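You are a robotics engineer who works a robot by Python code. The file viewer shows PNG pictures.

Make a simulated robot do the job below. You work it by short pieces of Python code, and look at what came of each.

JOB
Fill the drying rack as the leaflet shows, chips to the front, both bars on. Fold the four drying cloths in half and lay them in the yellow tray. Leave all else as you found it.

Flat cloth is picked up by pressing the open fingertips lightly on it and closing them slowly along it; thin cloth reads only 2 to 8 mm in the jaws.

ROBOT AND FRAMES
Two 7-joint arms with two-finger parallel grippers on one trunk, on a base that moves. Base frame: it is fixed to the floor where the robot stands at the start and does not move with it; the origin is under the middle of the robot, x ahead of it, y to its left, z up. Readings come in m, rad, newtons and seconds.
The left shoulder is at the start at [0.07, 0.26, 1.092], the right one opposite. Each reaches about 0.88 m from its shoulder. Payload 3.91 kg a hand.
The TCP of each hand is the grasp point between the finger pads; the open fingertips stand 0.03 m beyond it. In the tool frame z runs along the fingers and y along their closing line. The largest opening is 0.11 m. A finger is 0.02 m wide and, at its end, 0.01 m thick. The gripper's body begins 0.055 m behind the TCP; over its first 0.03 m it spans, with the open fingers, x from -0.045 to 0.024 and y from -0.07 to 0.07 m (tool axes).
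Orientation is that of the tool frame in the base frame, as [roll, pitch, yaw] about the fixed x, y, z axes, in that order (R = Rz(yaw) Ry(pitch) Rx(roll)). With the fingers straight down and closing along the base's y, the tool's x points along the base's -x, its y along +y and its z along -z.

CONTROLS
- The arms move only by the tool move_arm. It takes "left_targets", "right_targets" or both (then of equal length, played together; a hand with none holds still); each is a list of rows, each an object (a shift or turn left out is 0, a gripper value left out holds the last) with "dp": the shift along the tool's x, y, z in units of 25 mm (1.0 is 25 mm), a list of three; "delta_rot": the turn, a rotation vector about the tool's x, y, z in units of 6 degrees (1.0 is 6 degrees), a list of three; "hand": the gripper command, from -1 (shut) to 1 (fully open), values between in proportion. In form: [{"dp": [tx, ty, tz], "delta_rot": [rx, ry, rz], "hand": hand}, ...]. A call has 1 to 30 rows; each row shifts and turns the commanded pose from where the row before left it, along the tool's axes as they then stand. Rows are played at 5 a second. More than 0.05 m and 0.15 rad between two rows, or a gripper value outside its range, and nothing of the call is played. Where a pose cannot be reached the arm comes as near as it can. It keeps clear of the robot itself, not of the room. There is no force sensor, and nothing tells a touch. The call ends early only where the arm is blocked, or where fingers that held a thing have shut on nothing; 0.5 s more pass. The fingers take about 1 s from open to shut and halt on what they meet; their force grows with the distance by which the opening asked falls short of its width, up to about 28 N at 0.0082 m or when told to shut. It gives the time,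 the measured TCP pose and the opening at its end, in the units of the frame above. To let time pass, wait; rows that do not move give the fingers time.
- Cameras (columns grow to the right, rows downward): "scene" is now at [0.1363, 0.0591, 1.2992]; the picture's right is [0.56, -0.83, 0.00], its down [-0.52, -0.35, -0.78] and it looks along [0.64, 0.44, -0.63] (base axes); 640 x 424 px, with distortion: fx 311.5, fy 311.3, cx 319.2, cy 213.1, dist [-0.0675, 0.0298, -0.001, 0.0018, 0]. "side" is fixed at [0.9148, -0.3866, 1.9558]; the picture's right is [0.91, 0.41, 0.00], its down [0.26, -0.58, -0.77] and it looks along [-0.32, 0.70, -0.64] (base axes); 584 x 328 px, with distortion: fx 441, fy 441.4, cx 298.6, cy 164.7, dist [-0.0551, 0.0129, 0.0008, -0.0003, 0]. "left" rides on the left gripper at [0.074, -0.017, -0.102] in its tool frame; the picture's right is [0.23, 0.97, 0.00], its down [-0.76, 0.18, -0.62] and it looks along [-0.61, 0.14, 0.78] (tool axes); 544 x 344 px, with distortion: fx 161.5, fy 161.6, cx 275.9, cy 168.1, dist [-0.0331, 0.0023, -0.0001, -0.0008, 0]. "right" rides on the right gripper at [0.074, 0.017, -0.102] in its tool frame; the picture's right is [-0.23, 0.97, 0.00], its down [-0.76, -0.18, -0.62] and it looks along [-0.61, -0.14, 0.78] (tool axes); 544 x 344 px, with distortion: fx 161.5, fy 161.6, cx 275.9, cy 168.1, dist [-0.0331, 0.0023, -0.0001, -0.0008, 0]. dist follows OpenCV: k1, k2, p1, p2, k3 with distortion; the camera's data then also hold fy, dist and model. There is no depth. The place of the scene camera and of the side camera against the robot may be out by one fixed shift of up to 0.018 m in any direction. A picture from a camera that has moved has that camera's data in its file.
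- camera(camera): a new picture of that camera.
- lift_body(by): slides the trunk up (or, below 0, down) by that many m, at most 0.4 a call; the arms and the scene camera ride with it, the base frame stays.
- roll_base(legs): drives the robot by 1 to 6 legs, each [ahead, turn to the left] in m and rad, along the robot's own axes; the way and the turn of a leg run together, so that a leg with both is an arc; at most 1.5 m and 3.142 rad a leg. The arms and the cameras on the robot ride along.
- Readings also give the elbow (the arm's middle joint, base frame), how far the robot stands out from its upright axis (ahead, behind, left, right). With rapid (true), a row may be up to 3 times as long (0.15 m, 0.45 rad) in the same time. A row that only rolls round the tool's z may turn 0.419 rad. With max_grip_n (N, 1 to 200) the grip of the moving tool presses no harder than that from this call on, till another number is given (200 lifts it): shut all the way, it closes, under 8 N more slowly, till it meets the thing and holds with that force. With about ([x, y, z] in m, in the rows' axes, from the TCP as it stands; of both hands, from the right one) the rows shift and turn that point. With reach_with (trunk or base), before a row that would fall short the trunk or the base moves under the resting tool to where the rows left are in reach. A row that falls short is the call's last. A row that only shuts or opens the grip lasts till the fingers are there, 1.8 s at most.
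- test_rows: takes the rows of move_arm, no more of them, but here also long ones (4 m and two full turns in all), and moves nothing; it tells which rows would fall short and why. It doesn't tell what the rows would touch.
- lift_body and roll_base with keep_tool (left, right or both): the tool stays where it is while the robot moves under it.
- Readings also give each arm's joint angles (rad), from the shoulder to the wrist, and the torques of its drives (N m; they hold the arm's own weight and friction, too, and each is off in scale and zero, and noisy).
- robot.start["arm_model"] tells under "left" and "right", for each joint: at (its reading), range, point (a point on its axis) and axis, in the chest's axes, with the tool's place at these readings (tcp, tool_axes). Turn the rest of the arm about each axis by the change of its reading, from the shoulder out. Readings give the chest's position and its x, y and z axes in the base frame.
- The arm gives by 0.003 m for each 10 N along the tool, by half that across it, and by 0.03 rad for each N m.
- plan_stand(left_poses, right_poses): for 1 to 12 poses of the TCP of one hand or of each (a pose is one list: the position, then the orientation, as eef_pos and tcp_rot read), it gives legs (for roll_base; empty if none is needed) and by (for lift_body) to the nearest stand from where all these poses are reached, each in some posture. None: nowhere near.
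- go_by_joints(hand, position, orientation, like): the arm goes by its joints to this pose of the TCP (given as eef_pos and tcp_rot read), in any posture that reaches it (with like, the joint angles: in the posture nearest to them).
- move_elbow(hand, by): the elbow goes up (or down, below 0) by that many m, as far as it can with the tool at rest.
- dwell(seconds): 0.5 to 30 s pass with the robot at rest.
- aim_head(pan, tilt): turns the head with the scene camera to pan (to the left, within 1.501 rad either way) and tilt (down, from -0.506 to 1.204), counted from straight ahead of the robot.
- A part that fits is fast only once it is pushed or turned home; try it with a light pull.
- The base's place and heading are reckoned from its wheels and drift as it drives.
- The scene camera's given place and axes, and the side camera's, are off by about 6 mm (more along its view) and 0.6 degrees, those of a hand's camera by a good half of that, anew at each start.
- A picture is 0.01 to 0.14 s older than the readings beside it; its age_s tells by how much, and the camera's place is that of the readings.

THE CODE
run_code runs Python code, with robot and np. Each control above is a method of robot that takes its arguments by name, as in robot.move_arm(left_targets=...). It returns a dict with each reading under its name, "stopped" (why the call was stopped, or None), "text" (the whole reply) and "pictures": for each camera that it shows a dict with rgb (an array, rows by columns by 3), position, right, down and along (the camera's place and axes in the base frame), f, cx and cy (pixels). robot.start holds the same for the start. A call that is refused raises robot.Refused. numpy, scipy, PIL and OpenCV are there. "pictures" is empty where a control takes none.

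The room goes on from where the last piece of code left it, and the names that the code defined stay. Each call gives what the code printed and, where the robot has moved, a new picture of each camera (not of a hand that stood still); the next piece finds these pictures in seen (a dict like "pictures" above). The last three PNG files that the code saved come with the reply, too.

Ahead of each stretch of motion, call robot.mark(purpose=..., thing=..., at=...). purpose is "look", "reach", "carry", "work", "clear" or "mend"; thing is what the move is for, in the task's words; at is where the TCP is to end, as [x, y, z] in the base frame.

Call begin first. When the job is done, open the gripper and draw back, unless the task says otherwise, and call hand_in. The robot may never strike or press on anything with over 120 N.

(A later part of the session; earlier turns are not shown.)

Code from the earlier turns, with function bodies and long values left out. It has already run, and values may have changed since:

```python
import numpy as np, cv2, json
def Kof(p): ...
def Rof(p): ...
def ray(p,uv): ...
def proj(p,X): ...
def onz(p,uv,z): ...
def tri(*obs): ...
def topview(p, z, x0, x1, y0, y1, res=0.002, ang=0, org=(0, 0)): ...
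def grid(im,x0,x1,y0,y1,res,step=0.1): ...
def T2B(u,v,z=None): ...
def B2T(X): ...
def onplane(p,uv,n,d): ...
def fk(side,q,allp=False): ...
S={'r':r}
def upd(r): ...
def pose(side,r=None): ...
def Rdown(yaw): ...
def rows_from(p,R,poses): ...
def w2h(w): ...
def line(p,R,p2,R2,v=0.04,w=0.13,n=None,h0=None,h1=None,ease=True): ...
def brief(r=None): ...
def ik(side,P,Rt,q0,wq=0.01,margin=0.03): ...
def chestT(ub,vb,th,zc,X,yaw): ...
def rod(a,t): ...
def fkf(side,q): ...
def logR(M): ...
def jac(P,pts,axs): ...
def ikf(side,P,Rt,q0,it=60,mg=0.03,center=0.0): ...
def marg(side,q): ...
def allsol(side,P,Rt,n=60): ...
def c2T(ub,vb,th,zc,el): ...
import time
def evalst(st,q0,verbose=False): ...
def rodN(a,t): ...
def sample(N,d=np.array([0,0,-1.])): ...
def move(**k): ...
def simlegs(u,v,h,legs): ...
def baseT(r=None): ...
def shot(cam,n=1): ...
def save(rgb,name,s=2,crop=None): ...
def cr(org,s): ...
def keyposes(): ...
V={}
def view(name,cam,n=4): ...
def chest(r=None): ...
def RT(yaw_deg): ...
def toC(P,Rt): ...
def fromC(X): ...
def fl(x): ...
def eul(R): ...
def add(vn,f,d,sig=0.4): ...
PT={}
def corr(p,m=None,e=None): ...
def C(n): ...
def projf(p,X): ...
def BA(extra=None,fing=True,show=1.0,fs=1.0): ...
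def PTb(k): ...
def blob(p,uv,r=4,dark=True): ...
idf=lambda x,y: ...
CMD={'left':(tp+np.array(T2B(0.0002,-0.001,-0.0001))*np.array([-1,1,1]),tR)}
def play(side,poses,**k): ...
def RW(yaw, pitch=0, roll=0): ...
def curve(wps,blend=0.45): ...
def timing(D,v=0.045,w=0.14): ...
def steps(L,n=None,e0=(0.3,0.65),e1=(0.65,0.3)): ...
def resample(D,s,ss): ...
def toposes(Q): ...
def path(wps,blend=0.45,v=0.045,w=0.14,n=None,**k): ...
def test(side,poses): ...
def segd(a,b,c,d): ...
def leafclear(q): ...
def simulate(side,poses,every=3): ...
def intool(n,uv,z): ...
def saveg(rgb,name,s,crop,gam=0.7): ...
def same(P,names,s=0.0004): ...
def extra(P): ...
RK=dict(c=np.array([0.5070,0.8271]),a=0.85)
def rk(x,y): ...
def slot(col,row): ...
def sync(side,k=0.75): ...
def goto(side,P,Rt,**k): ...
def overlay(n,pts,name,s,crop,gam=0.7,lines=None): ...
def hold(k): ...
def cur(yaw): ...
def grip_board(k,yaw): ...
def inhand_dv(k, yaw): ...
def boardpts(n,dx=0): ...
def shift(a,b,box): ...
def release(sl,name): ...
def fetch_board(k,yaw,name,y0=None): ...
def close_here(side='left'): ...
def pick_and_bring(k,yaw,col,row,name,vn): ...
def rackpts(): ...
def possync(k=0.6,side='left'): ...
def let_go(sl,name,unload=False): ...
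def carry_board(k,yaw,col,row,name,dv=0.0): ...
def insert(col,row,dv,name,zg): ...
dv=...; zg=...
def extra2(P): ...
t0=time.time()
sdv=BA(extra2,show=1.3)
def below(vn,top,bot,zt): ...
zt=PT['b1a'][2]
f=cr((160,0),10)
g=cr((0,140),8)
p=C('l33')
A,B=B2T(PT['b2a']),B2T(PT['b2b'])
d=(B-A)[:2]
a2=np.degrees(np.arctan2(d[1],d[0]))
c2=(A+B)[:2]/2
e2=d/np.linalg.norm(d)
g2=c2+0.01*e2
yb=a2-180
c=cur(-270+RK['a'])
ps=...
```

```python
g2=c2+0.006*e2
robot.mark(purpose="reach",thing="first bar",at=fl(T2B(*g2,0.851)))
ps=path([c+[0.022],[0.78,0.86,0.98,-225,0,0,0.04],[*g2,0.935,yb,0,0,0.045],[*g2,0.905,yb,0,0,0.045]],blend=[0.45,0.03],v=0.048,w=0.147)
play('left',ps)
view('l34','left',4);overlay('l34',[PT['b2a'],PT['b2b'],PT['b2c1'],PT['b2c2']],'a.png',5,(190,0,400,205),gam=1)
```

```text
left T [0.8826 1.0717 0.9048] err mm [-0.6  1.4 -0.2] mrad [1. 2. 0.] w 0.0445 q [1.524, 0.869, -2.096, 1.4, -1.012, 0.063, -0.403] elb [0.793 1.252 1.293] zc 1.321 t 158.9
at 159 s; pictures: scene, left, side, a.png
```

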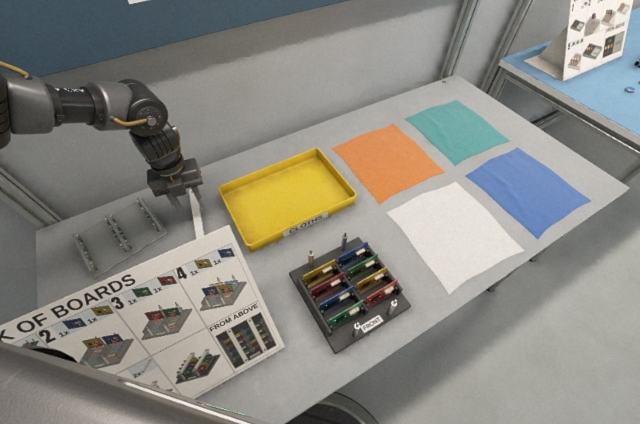

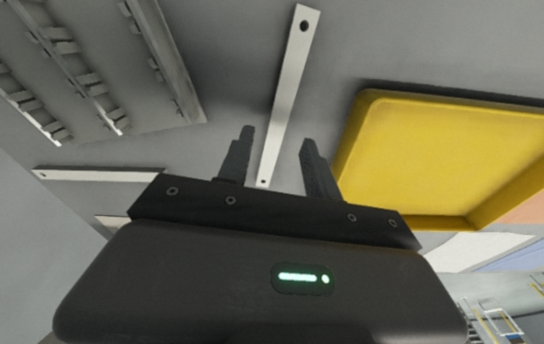

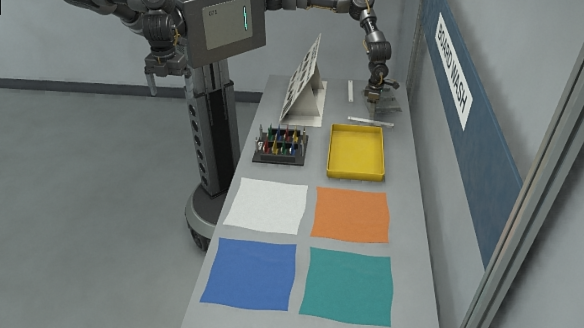

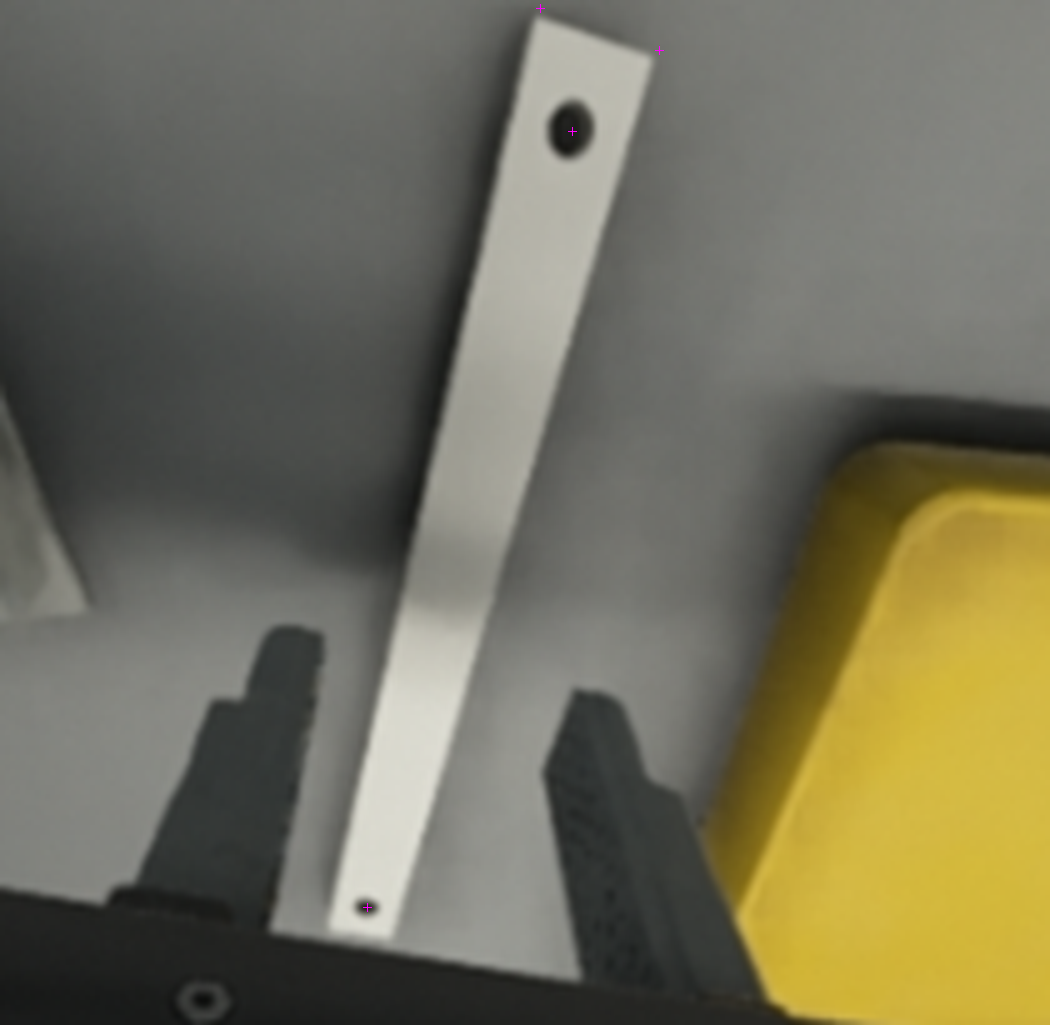

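```python
p=V['l34']
add('l34',idf,{'b2b':blob(p,(303.6,25.4),8),'b2a':blob(p,(263,181),3),'b1b':blob(p,(43,175.5),3)},0.2)
add('l34',cr((190,0),5),{'b2c1':(537,14),'b2c2':(656,60)},0.4)
possync()
P=T2B(*g2,0.851);Rb=RW(yb)
goto('left',P,Rb,n=4);close_here()
view('l35','left',3);overlay('l35',[PT['b2a'],PT['b2b']],'a.png',5,(190,0,400,205),gam=1)
p=V['l35'];uv=blob(p,(313,20),11);print(uv,intool('l35',uv,p['tcp'][2]-0.8305))
```

```text
left T [0.8827 1.0711 0.8502] err mm [-0.5  0.8 -0.8] mrad [1. 2. 0.] w 0.0445 q [1.398, 0.812, -2.096, 1.278, -0.915, 0.063, -0.442] elb [0.788 1.235 1.258] zc 1.321 t 160.2
left T [0.8829 1.0711 0.8502] err mm [-0.3  0.8 -0.8] mrad [1. 2. 0.] w 0.0191 q [1.398, 0.812, -2.096, 1.276, -0.913, 0.063, -0.442] elb [0.788 1.235 1.257] zc 1.3209 t 160.9
(np.float64(314.17454570557373), np.float64(19.259958345328393)) [ 0.0864 -0.0005  0.0197]
at 161 s; pictures: scene, left, side, a.png
```

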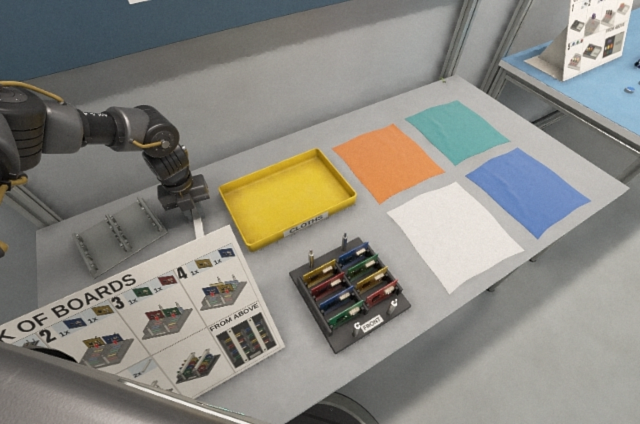

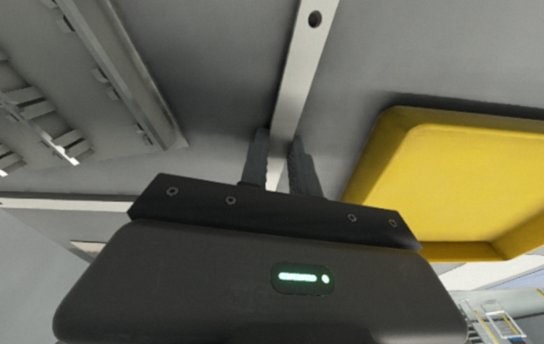

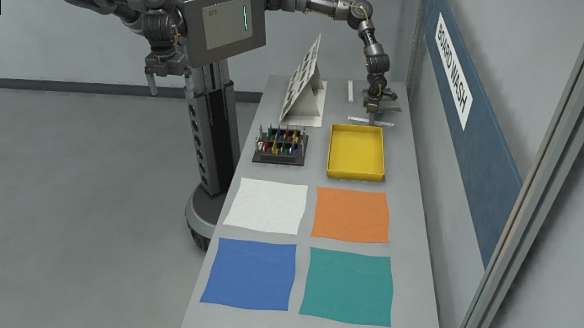

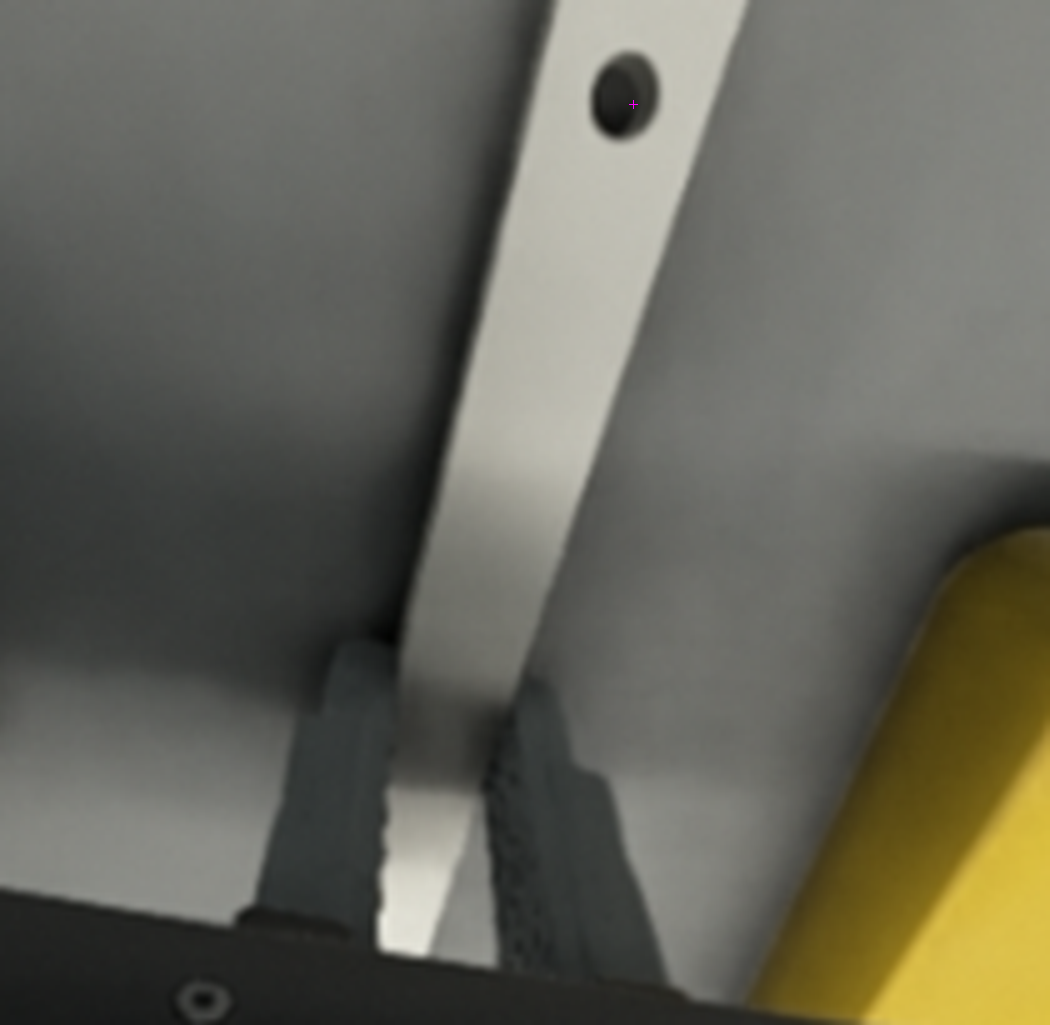

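```python
hx=intool('l35',cr((190,0),5)(625,95),0.0197);print(hx)
def pair(col):
    Bk,Fr=B2T(PT['sB'+col])[:2],B2T(PT['sF'+col])[:2];d=Bk-Fr;return (Bk+Fr)/2,d/np.linalg.norm(d),np.degrees(np.arctan2(d[1],d[0]))
pc,pe,pa=pair('R');tg=pc+(0.092-hx[0])*pe;print(tg,pa)
robot.mark(purpose="carry",thing="first bar",at=fl(T2B(*tg,0.9215)))
ps=path([cur(yb),[*g2,0.945,yb,0,0],[0.80,0.84,0.97,-184,0,0],[*tg,0.967,pa-180,0,0],[*tg,0.955,pa-180,0,0]],blend=[0.04,0.45,0.012],v=0.045,e1=(0.7,0.4))
ps+=path([[*tg,0.955,pa-180,0,0],[*tg,0.944,pa-180,0,0]],n=1,e0=(),e1=())
test('left',ps);play('left',ps)
view('l36','left',4);overlay('l36',rackpts()[-8:],'a.png',5,(150,0,420,205),gam=0.8)
view('s36','scene',4);overlay('s36',rackpts()[-8:],'b.png',7,(280,215,430,360),gam=0.8)
```

```text
[ 0.0867 -0.0003  0.0197]
[0.5126 0.782 ] 0.7760728887983261
17 every row is in reach
left T [0.5128 0.7816 0.9432] err mm [ 0.2 -0.4 -0.8] mrad [ 4.  2. -1.] w 0.0191 q [1.538, -0.044, -1.955, 1.585, -1.19, -0.035, 0.834] elb [0.654 0.946 1.298] zc 1.3223 t 164.8
at 165 s; pictures: scene, left, side, a.png, b.png
```

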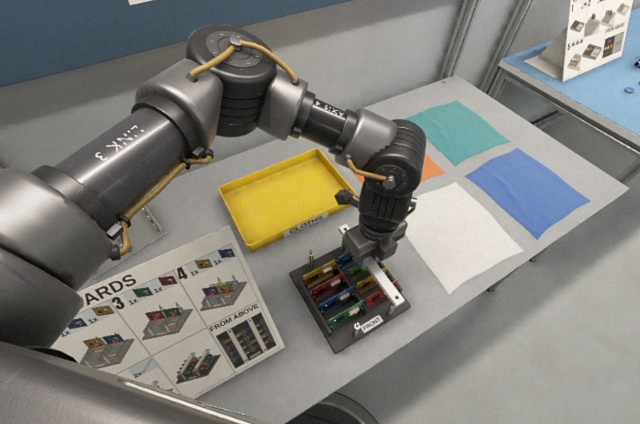

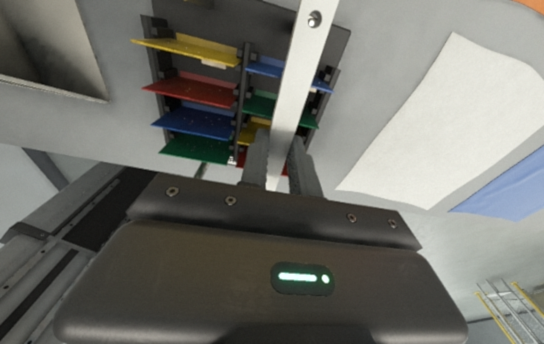

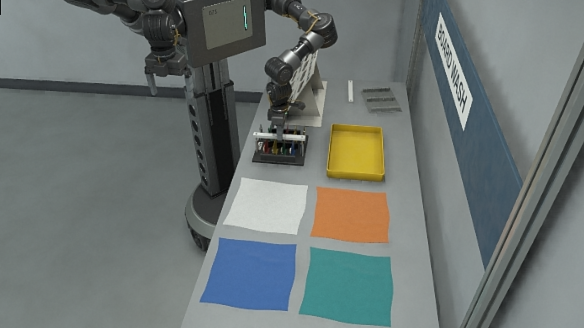

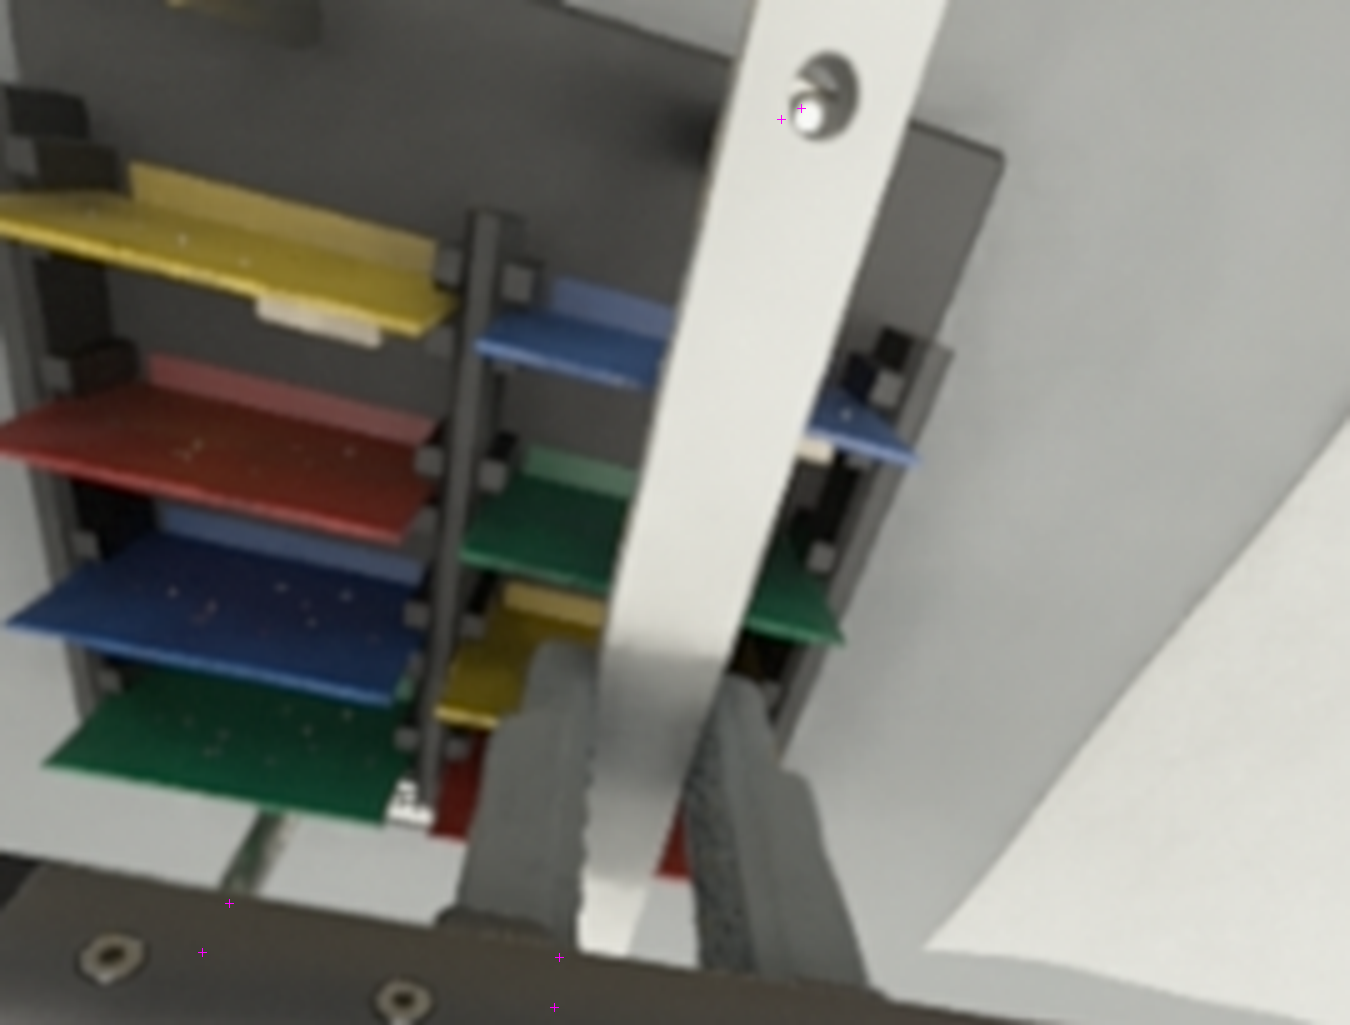

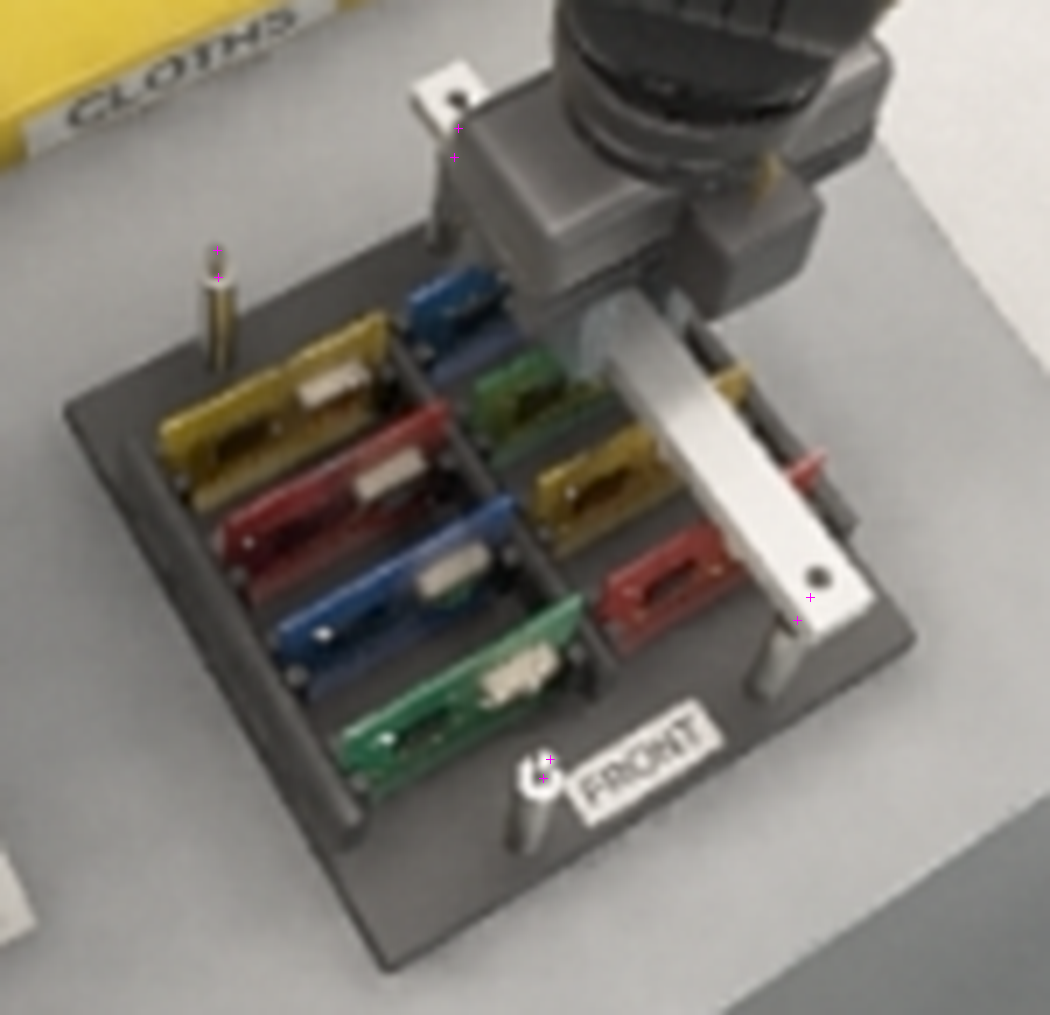

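```python
f=cr((150,0),5);p=C('l36')
hole=onz(p,f(824,95),p['tcp'][2]-0.0197);pin=onz(p,f(808,116),0.9067)
print('back hole',B2T(hole),'pin',B2T(pin),'model',B2T(PT['pBR']))
s=C('s36');g=cr((280,215),7)
hb=onz(s,blob(V['s36'],g(457,98),2),0.9235);hf=onz(s,blob(V['s36'],g(818,577),2),0.9235)
print('scene: back hole',B2T(hb),'front hole',B2T(hf),'FR',B2T(PT['sFR']),'FL seen',B2T(onz(s,g(541,778),0.8897)),B2T(PT['sFL']),'BL seen',B2T(onz(s,g(218,277),0.8897)),B2T(PT['sBL']))
# bar edges in the tool frame
for xy in [(757,0),(946,0),(612,600),(750,600),(580,945),(632,945)]:print(intool('l36',f(*xy),0.0197))
print('front hole by tool',B2T(p['tcp']+p['Rt']@np.array([hx[0]-0.184,0,0.0197])))
```

```text
back hole [0.5993 0.7833 0.9235] pin [0.5988 0.782  0.9067] model [0.5996 0.7828 0.9067]
scene: back hole [0.5992 0.7843 0.9235] front hole [0.4155 0.7821 0.9235] FR [0.4152 0.7807 0.89  ] FL seen [0.4141 0.8713 0.8897] [0.4144 0.8705 0.8895] BL seen [0.5978 0.8733 0.8897] [0.5984 0.8729 0.8899]
[ 0.0922 -0.0104  0.0197]
[0.0973 0.0094 0.0197]
[ 0.0227 -0.0108  0.0197]
[0.0278 0.0102 0.0197]
[-0.0546 -0.0007  0.0197]
[-0.052   0.0103  0.0197]
front hole by tool [0.4155 0.7805 0.9237]
at 165 s; pictures: none, as the robot has not moved
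```

```python
p,R=CMD['left'];a=B2T(p);t2=a[:2]+[-0.0005,-0.0009]
play('left',line(p,R,T2B(*t2,0.941),R,n=1)+line(T2B(*t2,0.941),R,T2B(*t2,0.918),R,n=5));print(S['r']['left_joint torques'])
view('l37','left',3);overlay('l37',[],'a.png',5,(150,0,420,205),gam=0.8)
view('s37','scene',4);overlay('s37',[],'b.png',7,(280,215,430,360),gam=0.8)
view('d37','side',4);saveg(V['d37']['rgb'],'c.png',14,(245,105,320,175))
```

```text
left T [0.5124 0.7806 0.9232] err mm [ 0.3 -0.5  5.2] mrad [-2. -2.  2.] w 0.0191 q [1.497, -0.054, -1.976, 1.539, -1.168, -0.061, 0.808] elb [0.65  0.945 1.283] zc 1.3226 t 166.4
[12.75, -1.64, 5.6, -0.04, 0.37, -0.09, 0.07]
at 166 s; pictures: scene, left, side, a.png, b.png, c.png
```

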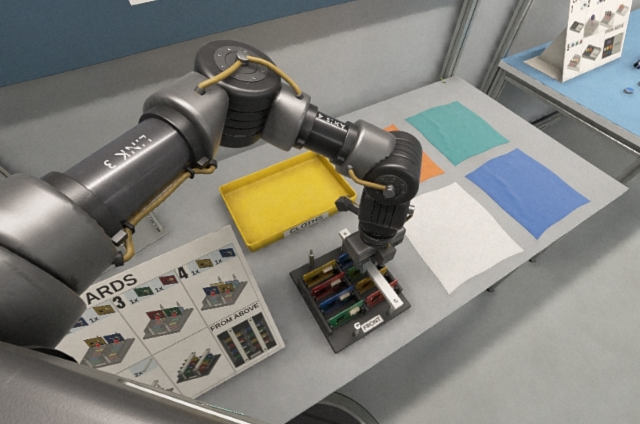

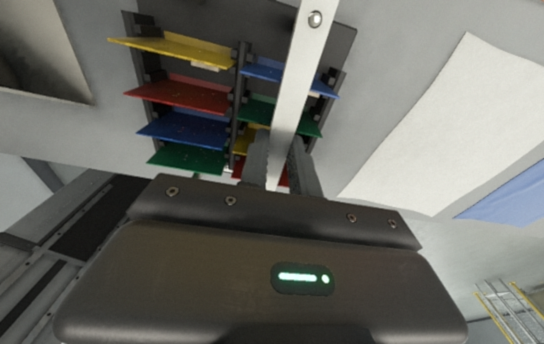

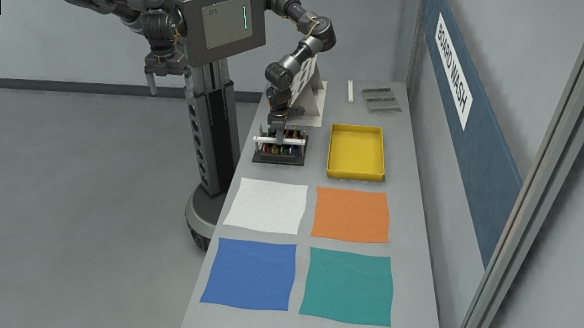

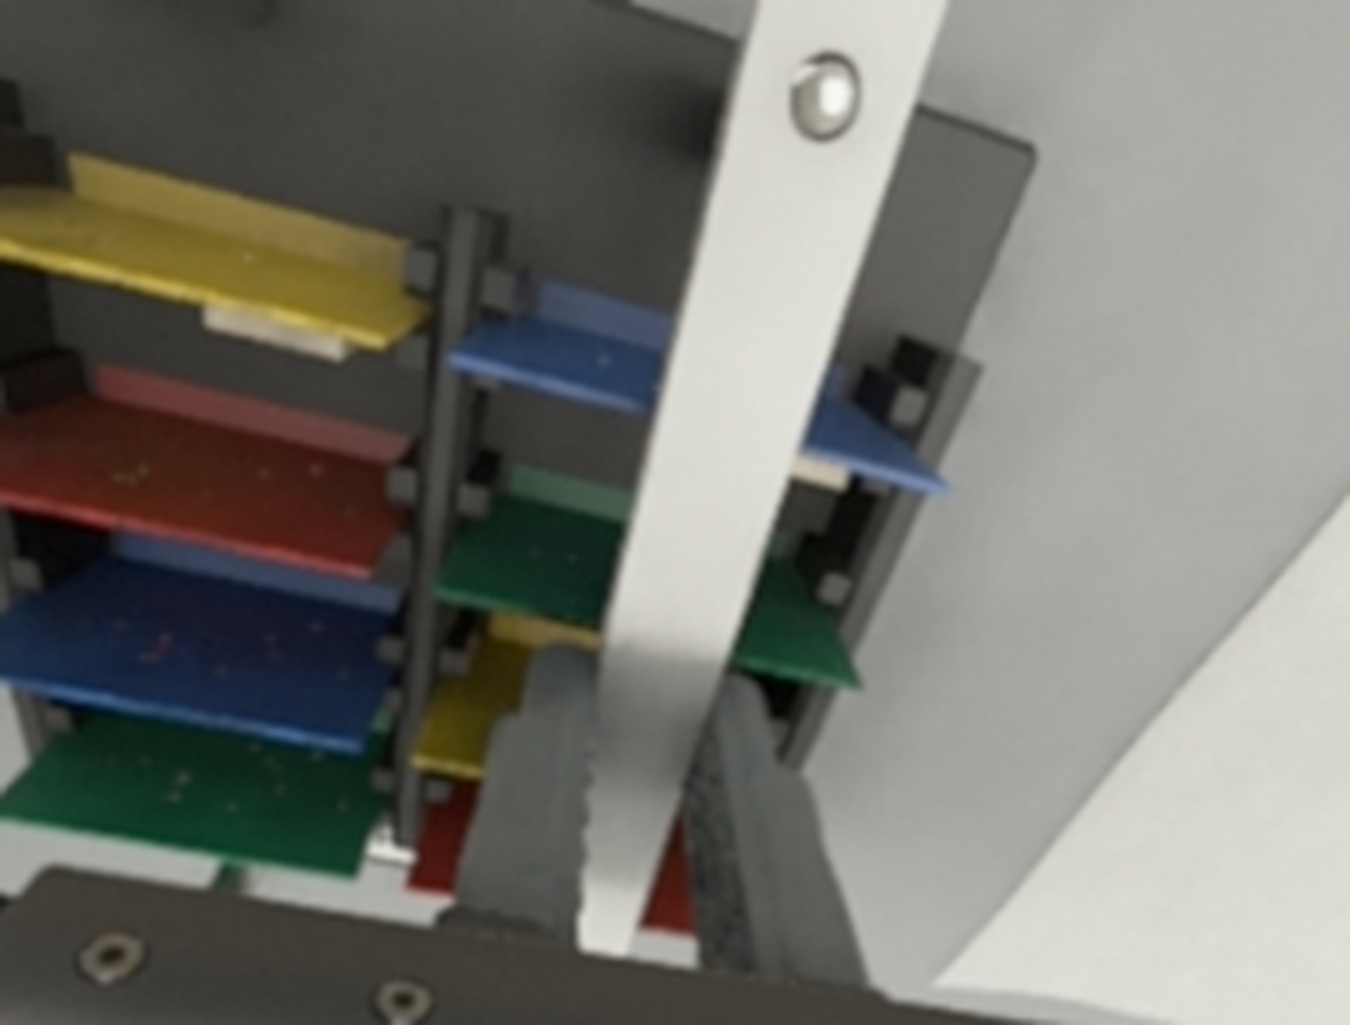

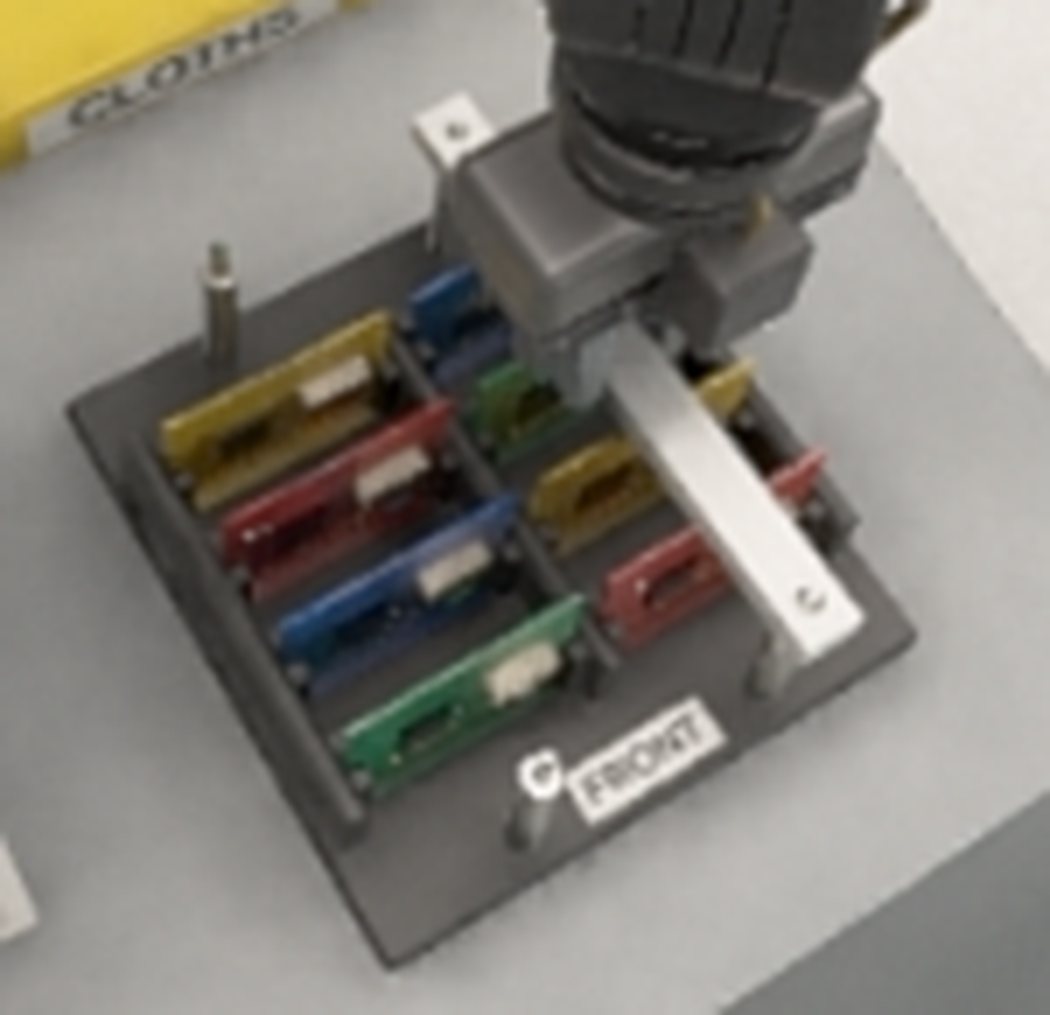

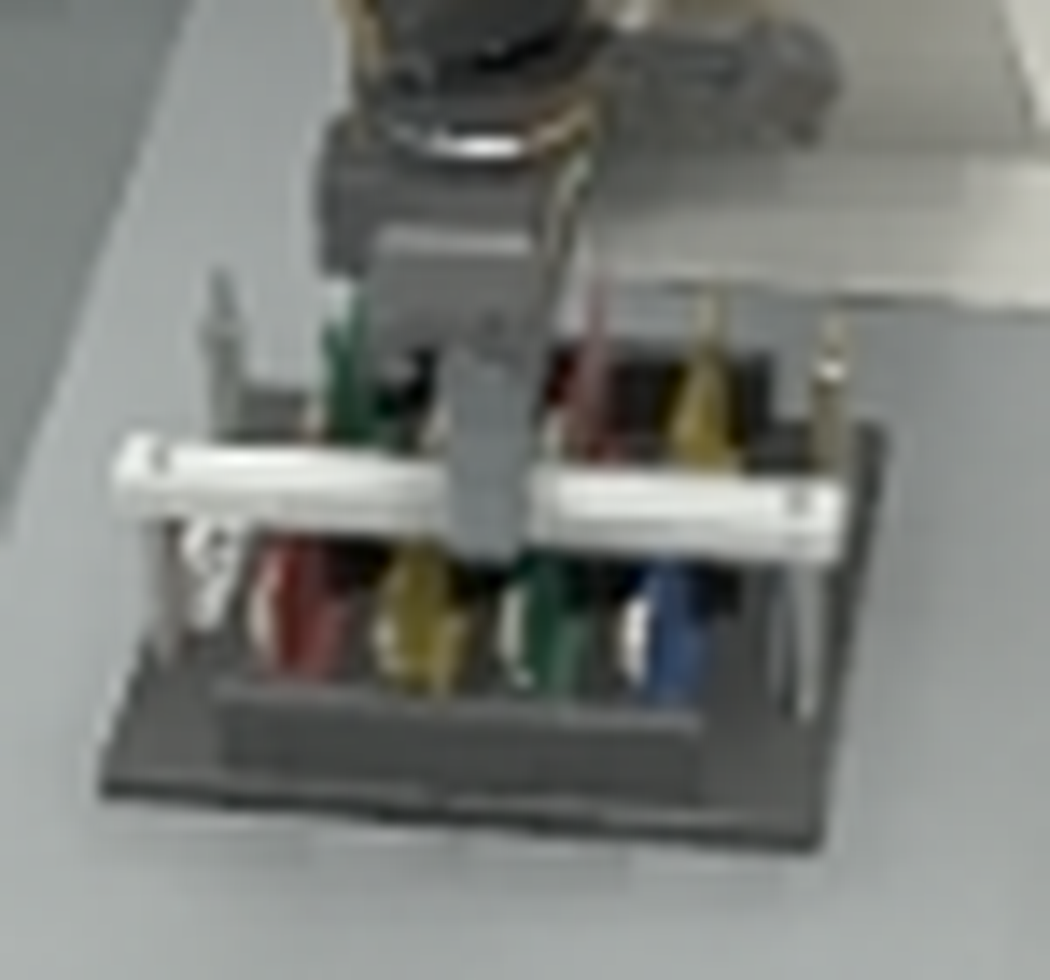

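```python
robot.mark(purpose="work",thing="first bar",at=fl(T2B(*t2,0.923)))
R=CMD['left'][1]
goto('left',T2B(*t2,0.914),R,n=2);print(S['r']['left_joint torques']);la=view('l38','left',2)
goto('left',T2B(*t2,0.9255),R,n=2);print(S['r']['left_joint torques']);lb=view('l39','left',2)
print('boards shift',shift(V['l37'],la,(130,80,230,170)),shift(la,lb,(130,80,230,170)))
```

```text
left T [0.5124 0.7806 0.9231] err mm [ 0.3 -0.5  9.1] mrad [-2. -2.  2.] w 0.0191 q [1.497, -0.054, -1.976, 1.538, -1.168, -0.061, 0.805] elb [0.65  0.945 1.283] zc 1.3225 t 167.0
[8.87, -2.41, 3.49, -1.14, 0.65, -0.2, -0.05]
left T [0.5125 0.7803 0.9244] err mm [ 0.4 -0.9 -1.1] mrad [ 2. -2. -1.] w 0.0191 q [1.501, -0.054, -1.972, 1.55, -1.175, -0.063, 0.812] elb [0.65  0.945 1.284] zc 1.3219 t 167.8
[16.0, -0.57, 9.26, -0.57, 0.08, -0.12, 0.14]
boards shift [-0.03  0.02] [ 0.65 -0.28]
at 168 s; pictures: scene, side
```

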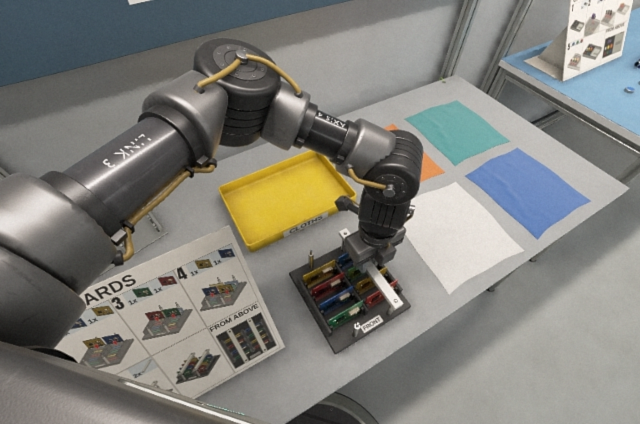

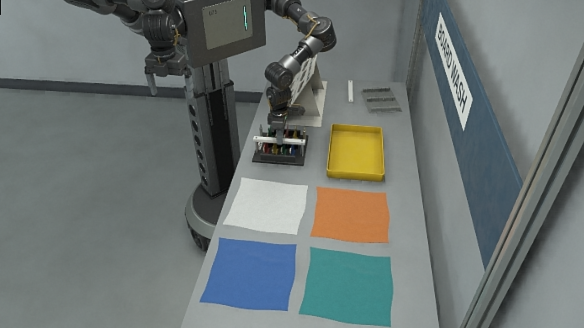

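```python
goto('left',T2B(*t2,0.921),R,n=1)
robot.mark(purpose="clear",thing="first bar",at=fl(T2B(*t2,0.965)))
sp=T2B(*t2,0.9225)
play('left',[(sp,R,w2h(0.045)),(sp,R,w2h(0.045))]+line(sp,R,T2B(*t2,0.965),R,n=3))
view('l40','left',3);overlay('l40',[],'b.png',5,(150,0,420,205),gam=0.8)
zt=0.8305;A=B2T(PT['b1a']);B=B2T(tri((C('l34'),blob(V['l34'],(43,175.5),3)),(C('l3'),cr((225,0),7)(835,60)))[0]);print(A,B,np.linalg.norm(A-B))
d=(B-A)[:2];e1=d/np.linalg.norm(d);a1=np.degrees(np.arctan2(d[1],d[0]));g1=A[:2]+0.086*e1;yb=a1-360;print(g1,yb)
ps=path([cur(pa-180),[0.83,0.86,0.975,-215,0,0],[0.80,1.2,0.96,-258,0,0],[*g1,0.935,yb,0,0],[*g1,0.905,yb,0,0]],blend=[0.45,0.45,0.03],v=0.048,w=0.147)
test('left',ps);simulate('left',ps,3)
```

```text
left T [0.5124 0.7803 0.9232] err mm [ 0.3 -0.9  2.2] mrad [-0. -2.  1.] w 0.0191 q [1.497, -0.054, -1.974, 1.543, -1.173, -0.063, 0.808] elb [0.65  0.945 1.283] zc 1.3224 t 168.2
left T [0.513  0.7802 0.9649] err mm [ 0.9 -0.9 -0.1] mrad [-0. -2.  1.] w 0.0451 q [1.569, -0.035, -1.915, 1.614, -1.229, -0.017, 0.855] elb [0.656 0.947 1.311] zc 1.3223 t 169.7
[0.7826 1.2439 0.8305] [0.7729 1.4267 0.8311] 0.18300722505427033
[0.7781 1.3298] -266.95453369911843
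19 every row is in reach
0 [0.526 0.784 0.965] [ 1.57 -0.01 -1.92  1.62 -1.22 -0.01  0.81] 0.0 el [0.67 0.95 1.31] [np.float64(0.23), np.float64(0.231), np.float64(0.254), np.float64(0.231)]
3 [0.644 0.814 0.969] [ 1.63  0.21 -2.01  1.57 -1.14  0.06  0.31] 0.0 el [0.72 1.01 1.33] [np.float64(0.243), np.float64(0.228), np.float64(0.211), np.float64(0.198)]
6 [0.771 0.866 0.972] [ 1.69  0.39 -2.16  1.43 -1.05  0.18 -0.29] 0.0 el [0.76 1.08 1.35] [np.float64(0.252), np.float64(0.245), np.float64(0.223), np.float64(0.21)]
9 [0.818 0.992 0.969] [ 1.78  0.69 -2.31  1.65 -0.96  0.12 -0.77] 0.0 el [0.79 1.19 1.37] [np.float64(0.259), np.float64(0.244), np.float64(0.214), np.float64(0.2)]
12 [0.806 1.129 0.962] [ 1.89  1.02 -2.46  1.91 -0.94 -0.03 -1.2 ] 0.0 el [0.78 1.32 1.37] [np.float64(0.26), np.float64(0.241), np.float64(0.202), np.float64(0.19)]
15 [0.789 1.266 0.947] [ 1.98  1.45 -2.48  2.   -1.08 -0.16 -1.76] 0.0 el [0.72 1.46 1.33] [np.float64(0.24), np.float64(0.227), np.float64(0.183), np.float64(0.176)]
18 [0.778 1.33  0.905] [ 1.88  1.6  -2.48  1.92 -0.99 -0.2  -2.06] 0.0 el [0.69 1.5  1.3 ] [np.float64(0.222), np.float64(0.195), np.float64(0.166), np.float64(0.166)]
at 170 s; pictures: scene, left, side, b.png
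```

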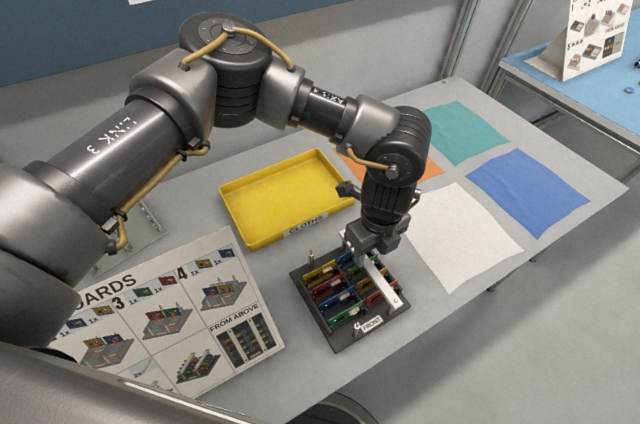

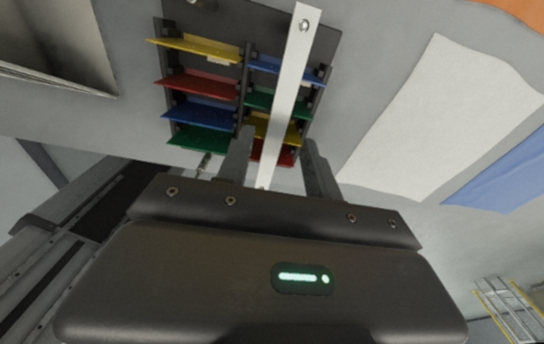

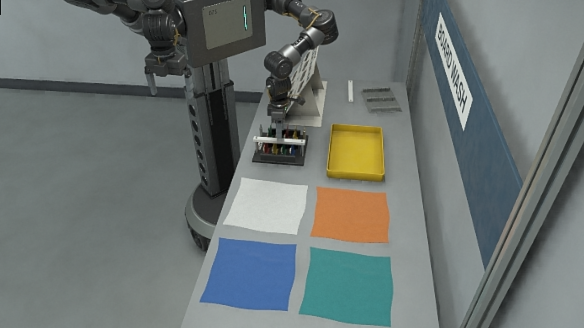

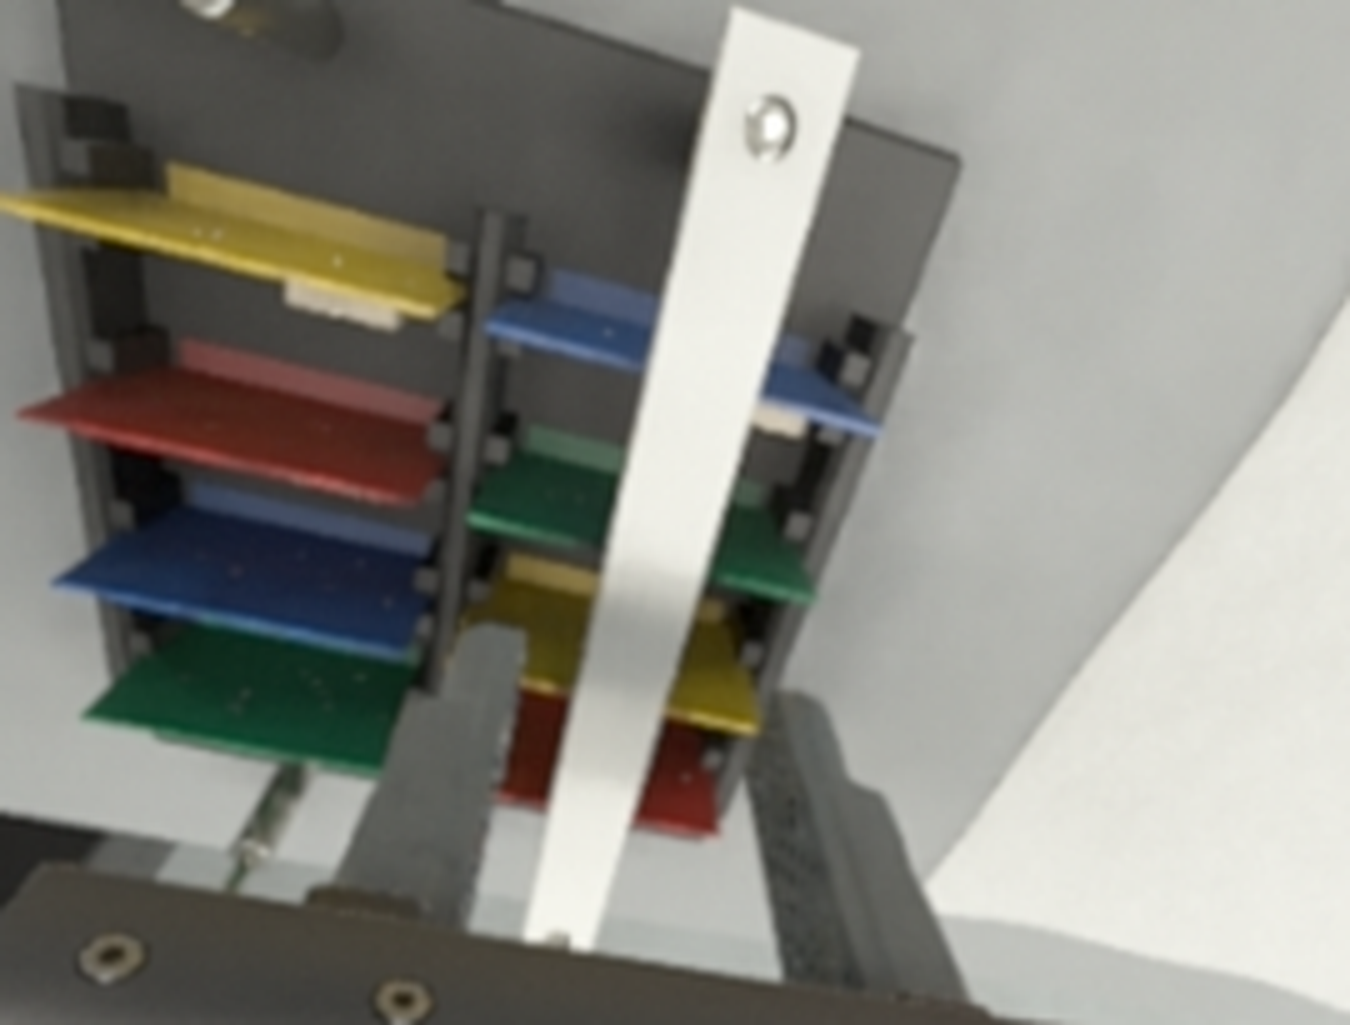

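```python
robot.mark(purpose="reach",thing="second bar",at=fl(T2B(*g1,0.851)))
play('left',ps);print(leafclear(S['r']['left_joint angles']))
view('l41','left',3);overlay('l41',[T2B(*A),T2B(*B)],'a.png',5,(190,0,400,205),gam=1)
p=V['l41'];print(B2T(onz(C('l41'),blob(p,(303.6,25.4),8),zt)),B2T(onz(C('l41'),blob(p,(263,181),3),zt)))
```

```text
left T [0.777  1.3305 0.9045] err mm [-1.   0.7 -0.5] mrad [ 2. -1.  4.] w 0.0451 q [1.639, 1.602, -2.246, 1.932, -0.997, -0.208, -2.049] elb [0.687 1.503 1.301] zc 1.319 t 173.9
[np.float64(0.221), np.float64(0.194), np.float64(0.165), np.float64(0.165)]
[0.7824 1.2451 0.8305] [0.7733 1.4282 0.8305]
at 174 s; pictures: scene, left, side, a.png
```

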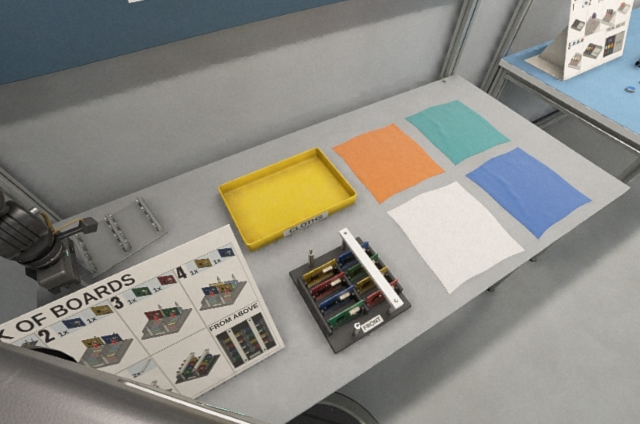

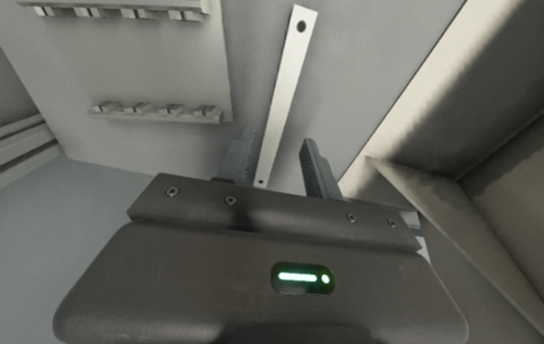

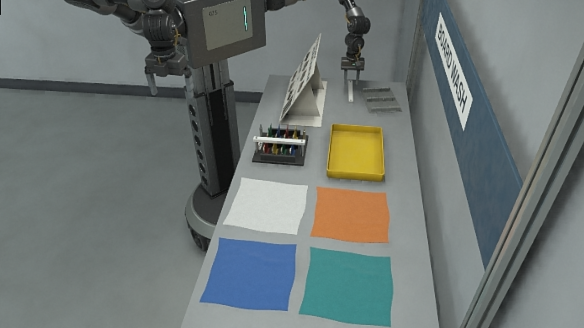

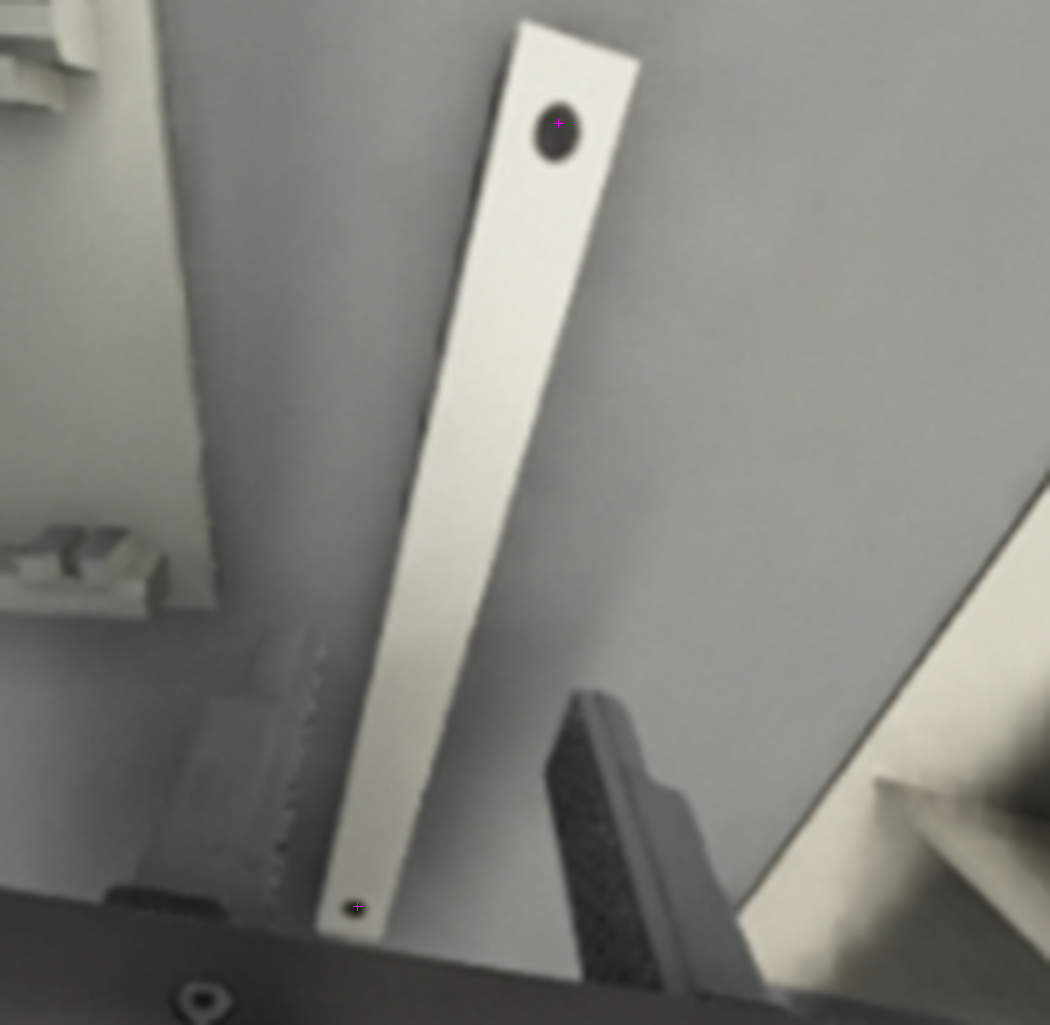

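```python
possync()
g1=np.array([0.7824,1.2451])+0.086*e1
goto('left',T2B(*g1,0.851),RW(yb),n=4);close_here()
view('l42','left',3);p=V['l42']
def hole_centre(p):
    g=np.asarray(p['rgb'],float).mean(2)[4:34,302:328];m=g<np.median(np.r_[g[0],g[-1]][np.r_[g[0],g[-1]]>np.percentile(g,50)])*0.72
    n,lab,st,ce=cv2.connectedComponentsWithStats(m.astype(np.uint8));i=lab[15,13];return ce[i]+[302,4],st[i]
uv,st=hole_centre(p);print(uv,st,hole_centre(V['l35']))
hx=intool('l42',uv,p['tcp'][2]-zt);print(hx)
if abs(hx[0]-0.086)<0.003 and abs(hx[1])<0.002 and S['r']['left_gripper_width']>0.017:
    pc,pe,pa=pair('L');tg=pc+(0.092-hx[0])*pe+[-0.0005,-0.0008];print(tg,pa)
    robot.mark(purpose="carry",thing="second bar",at=fl(T2B(*tg,0.923)))
    ps=path([cur(yb),[*g1,0.935,yb,0,0],[0.81,1.18,0.96,-255,0,0],[0.83,0.87,0.972,-205,0,0],[*tg,0.969,pa-180,0,0],[*tg,0.957,pa-180,0,0]],blend=[0.04,0.45,0.45,0.012],v=0.045,e1=(0.7,0.4))
    ps+=path([[*tg,0.957,pa-180,0,0],[*tg,0.946,pa-180,0,0]],n=1,e0=(),e1=())
    t=robot.test_rows(left_targets=rows_from(*CMD['left'],ps));print(len(ps),t['text'])
    if 'every row' in t['text']:
        play('left',ps)
        view('l43','left',4);overlay('l43',rackpts()[-8:],'a.png',5,(190,0,460,205),gam=0.8)
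        view('s43','scene',4);overlay('s43',rackpts()[-8:],'b.png',7,(280,215,430,360),gam=0.8)
```

```text
left T [0.7772 1.3306 0.8503] err mm [-0.7 -0.4 -0.7] mrad [ 2. -1.  6.] w 0.0451 q [1.299, 1.489, -2.142, 1.82, -0.749, -0.209, -2.07] elb [0.711 1.475 1.289] zc 1.3204 t 175.2
left T [0.7768 1.3307 0.8502] err mm [-1.1 -0.3 -0.8] mrad [ 2. -1.  4.] w 0.0191 q [1.3, 1.491, -2.143, 1.822, -0.747, -0.209, -2.07] elb [0.711 1.475 1.289] zc 1.3204 t 176.0
[314.6414  20.6263] [  6   8  14  18 198] (array([314.5101,  18.9091]), array([  6,   6,  14,  18, 198], dtype=int32))
[0.0858 0.0007 0.0197]
[0.5121 0.871 ] 0.7463515989241833
21 every row is in reach
left T [0.5131 0.8696 0.9457] err mm [ 1.  -1.4 -0.3] mrad [-2.  2. -3.] w 0.0191 q [1.553, 0.108, -1.981, 1.962, -1.19, -0.169, 1.031] elb [0.696 0.985 1.302] zc 1.3209 t 180.7
at 181 s; pictures: scene, left, side, a.png, b.png
```

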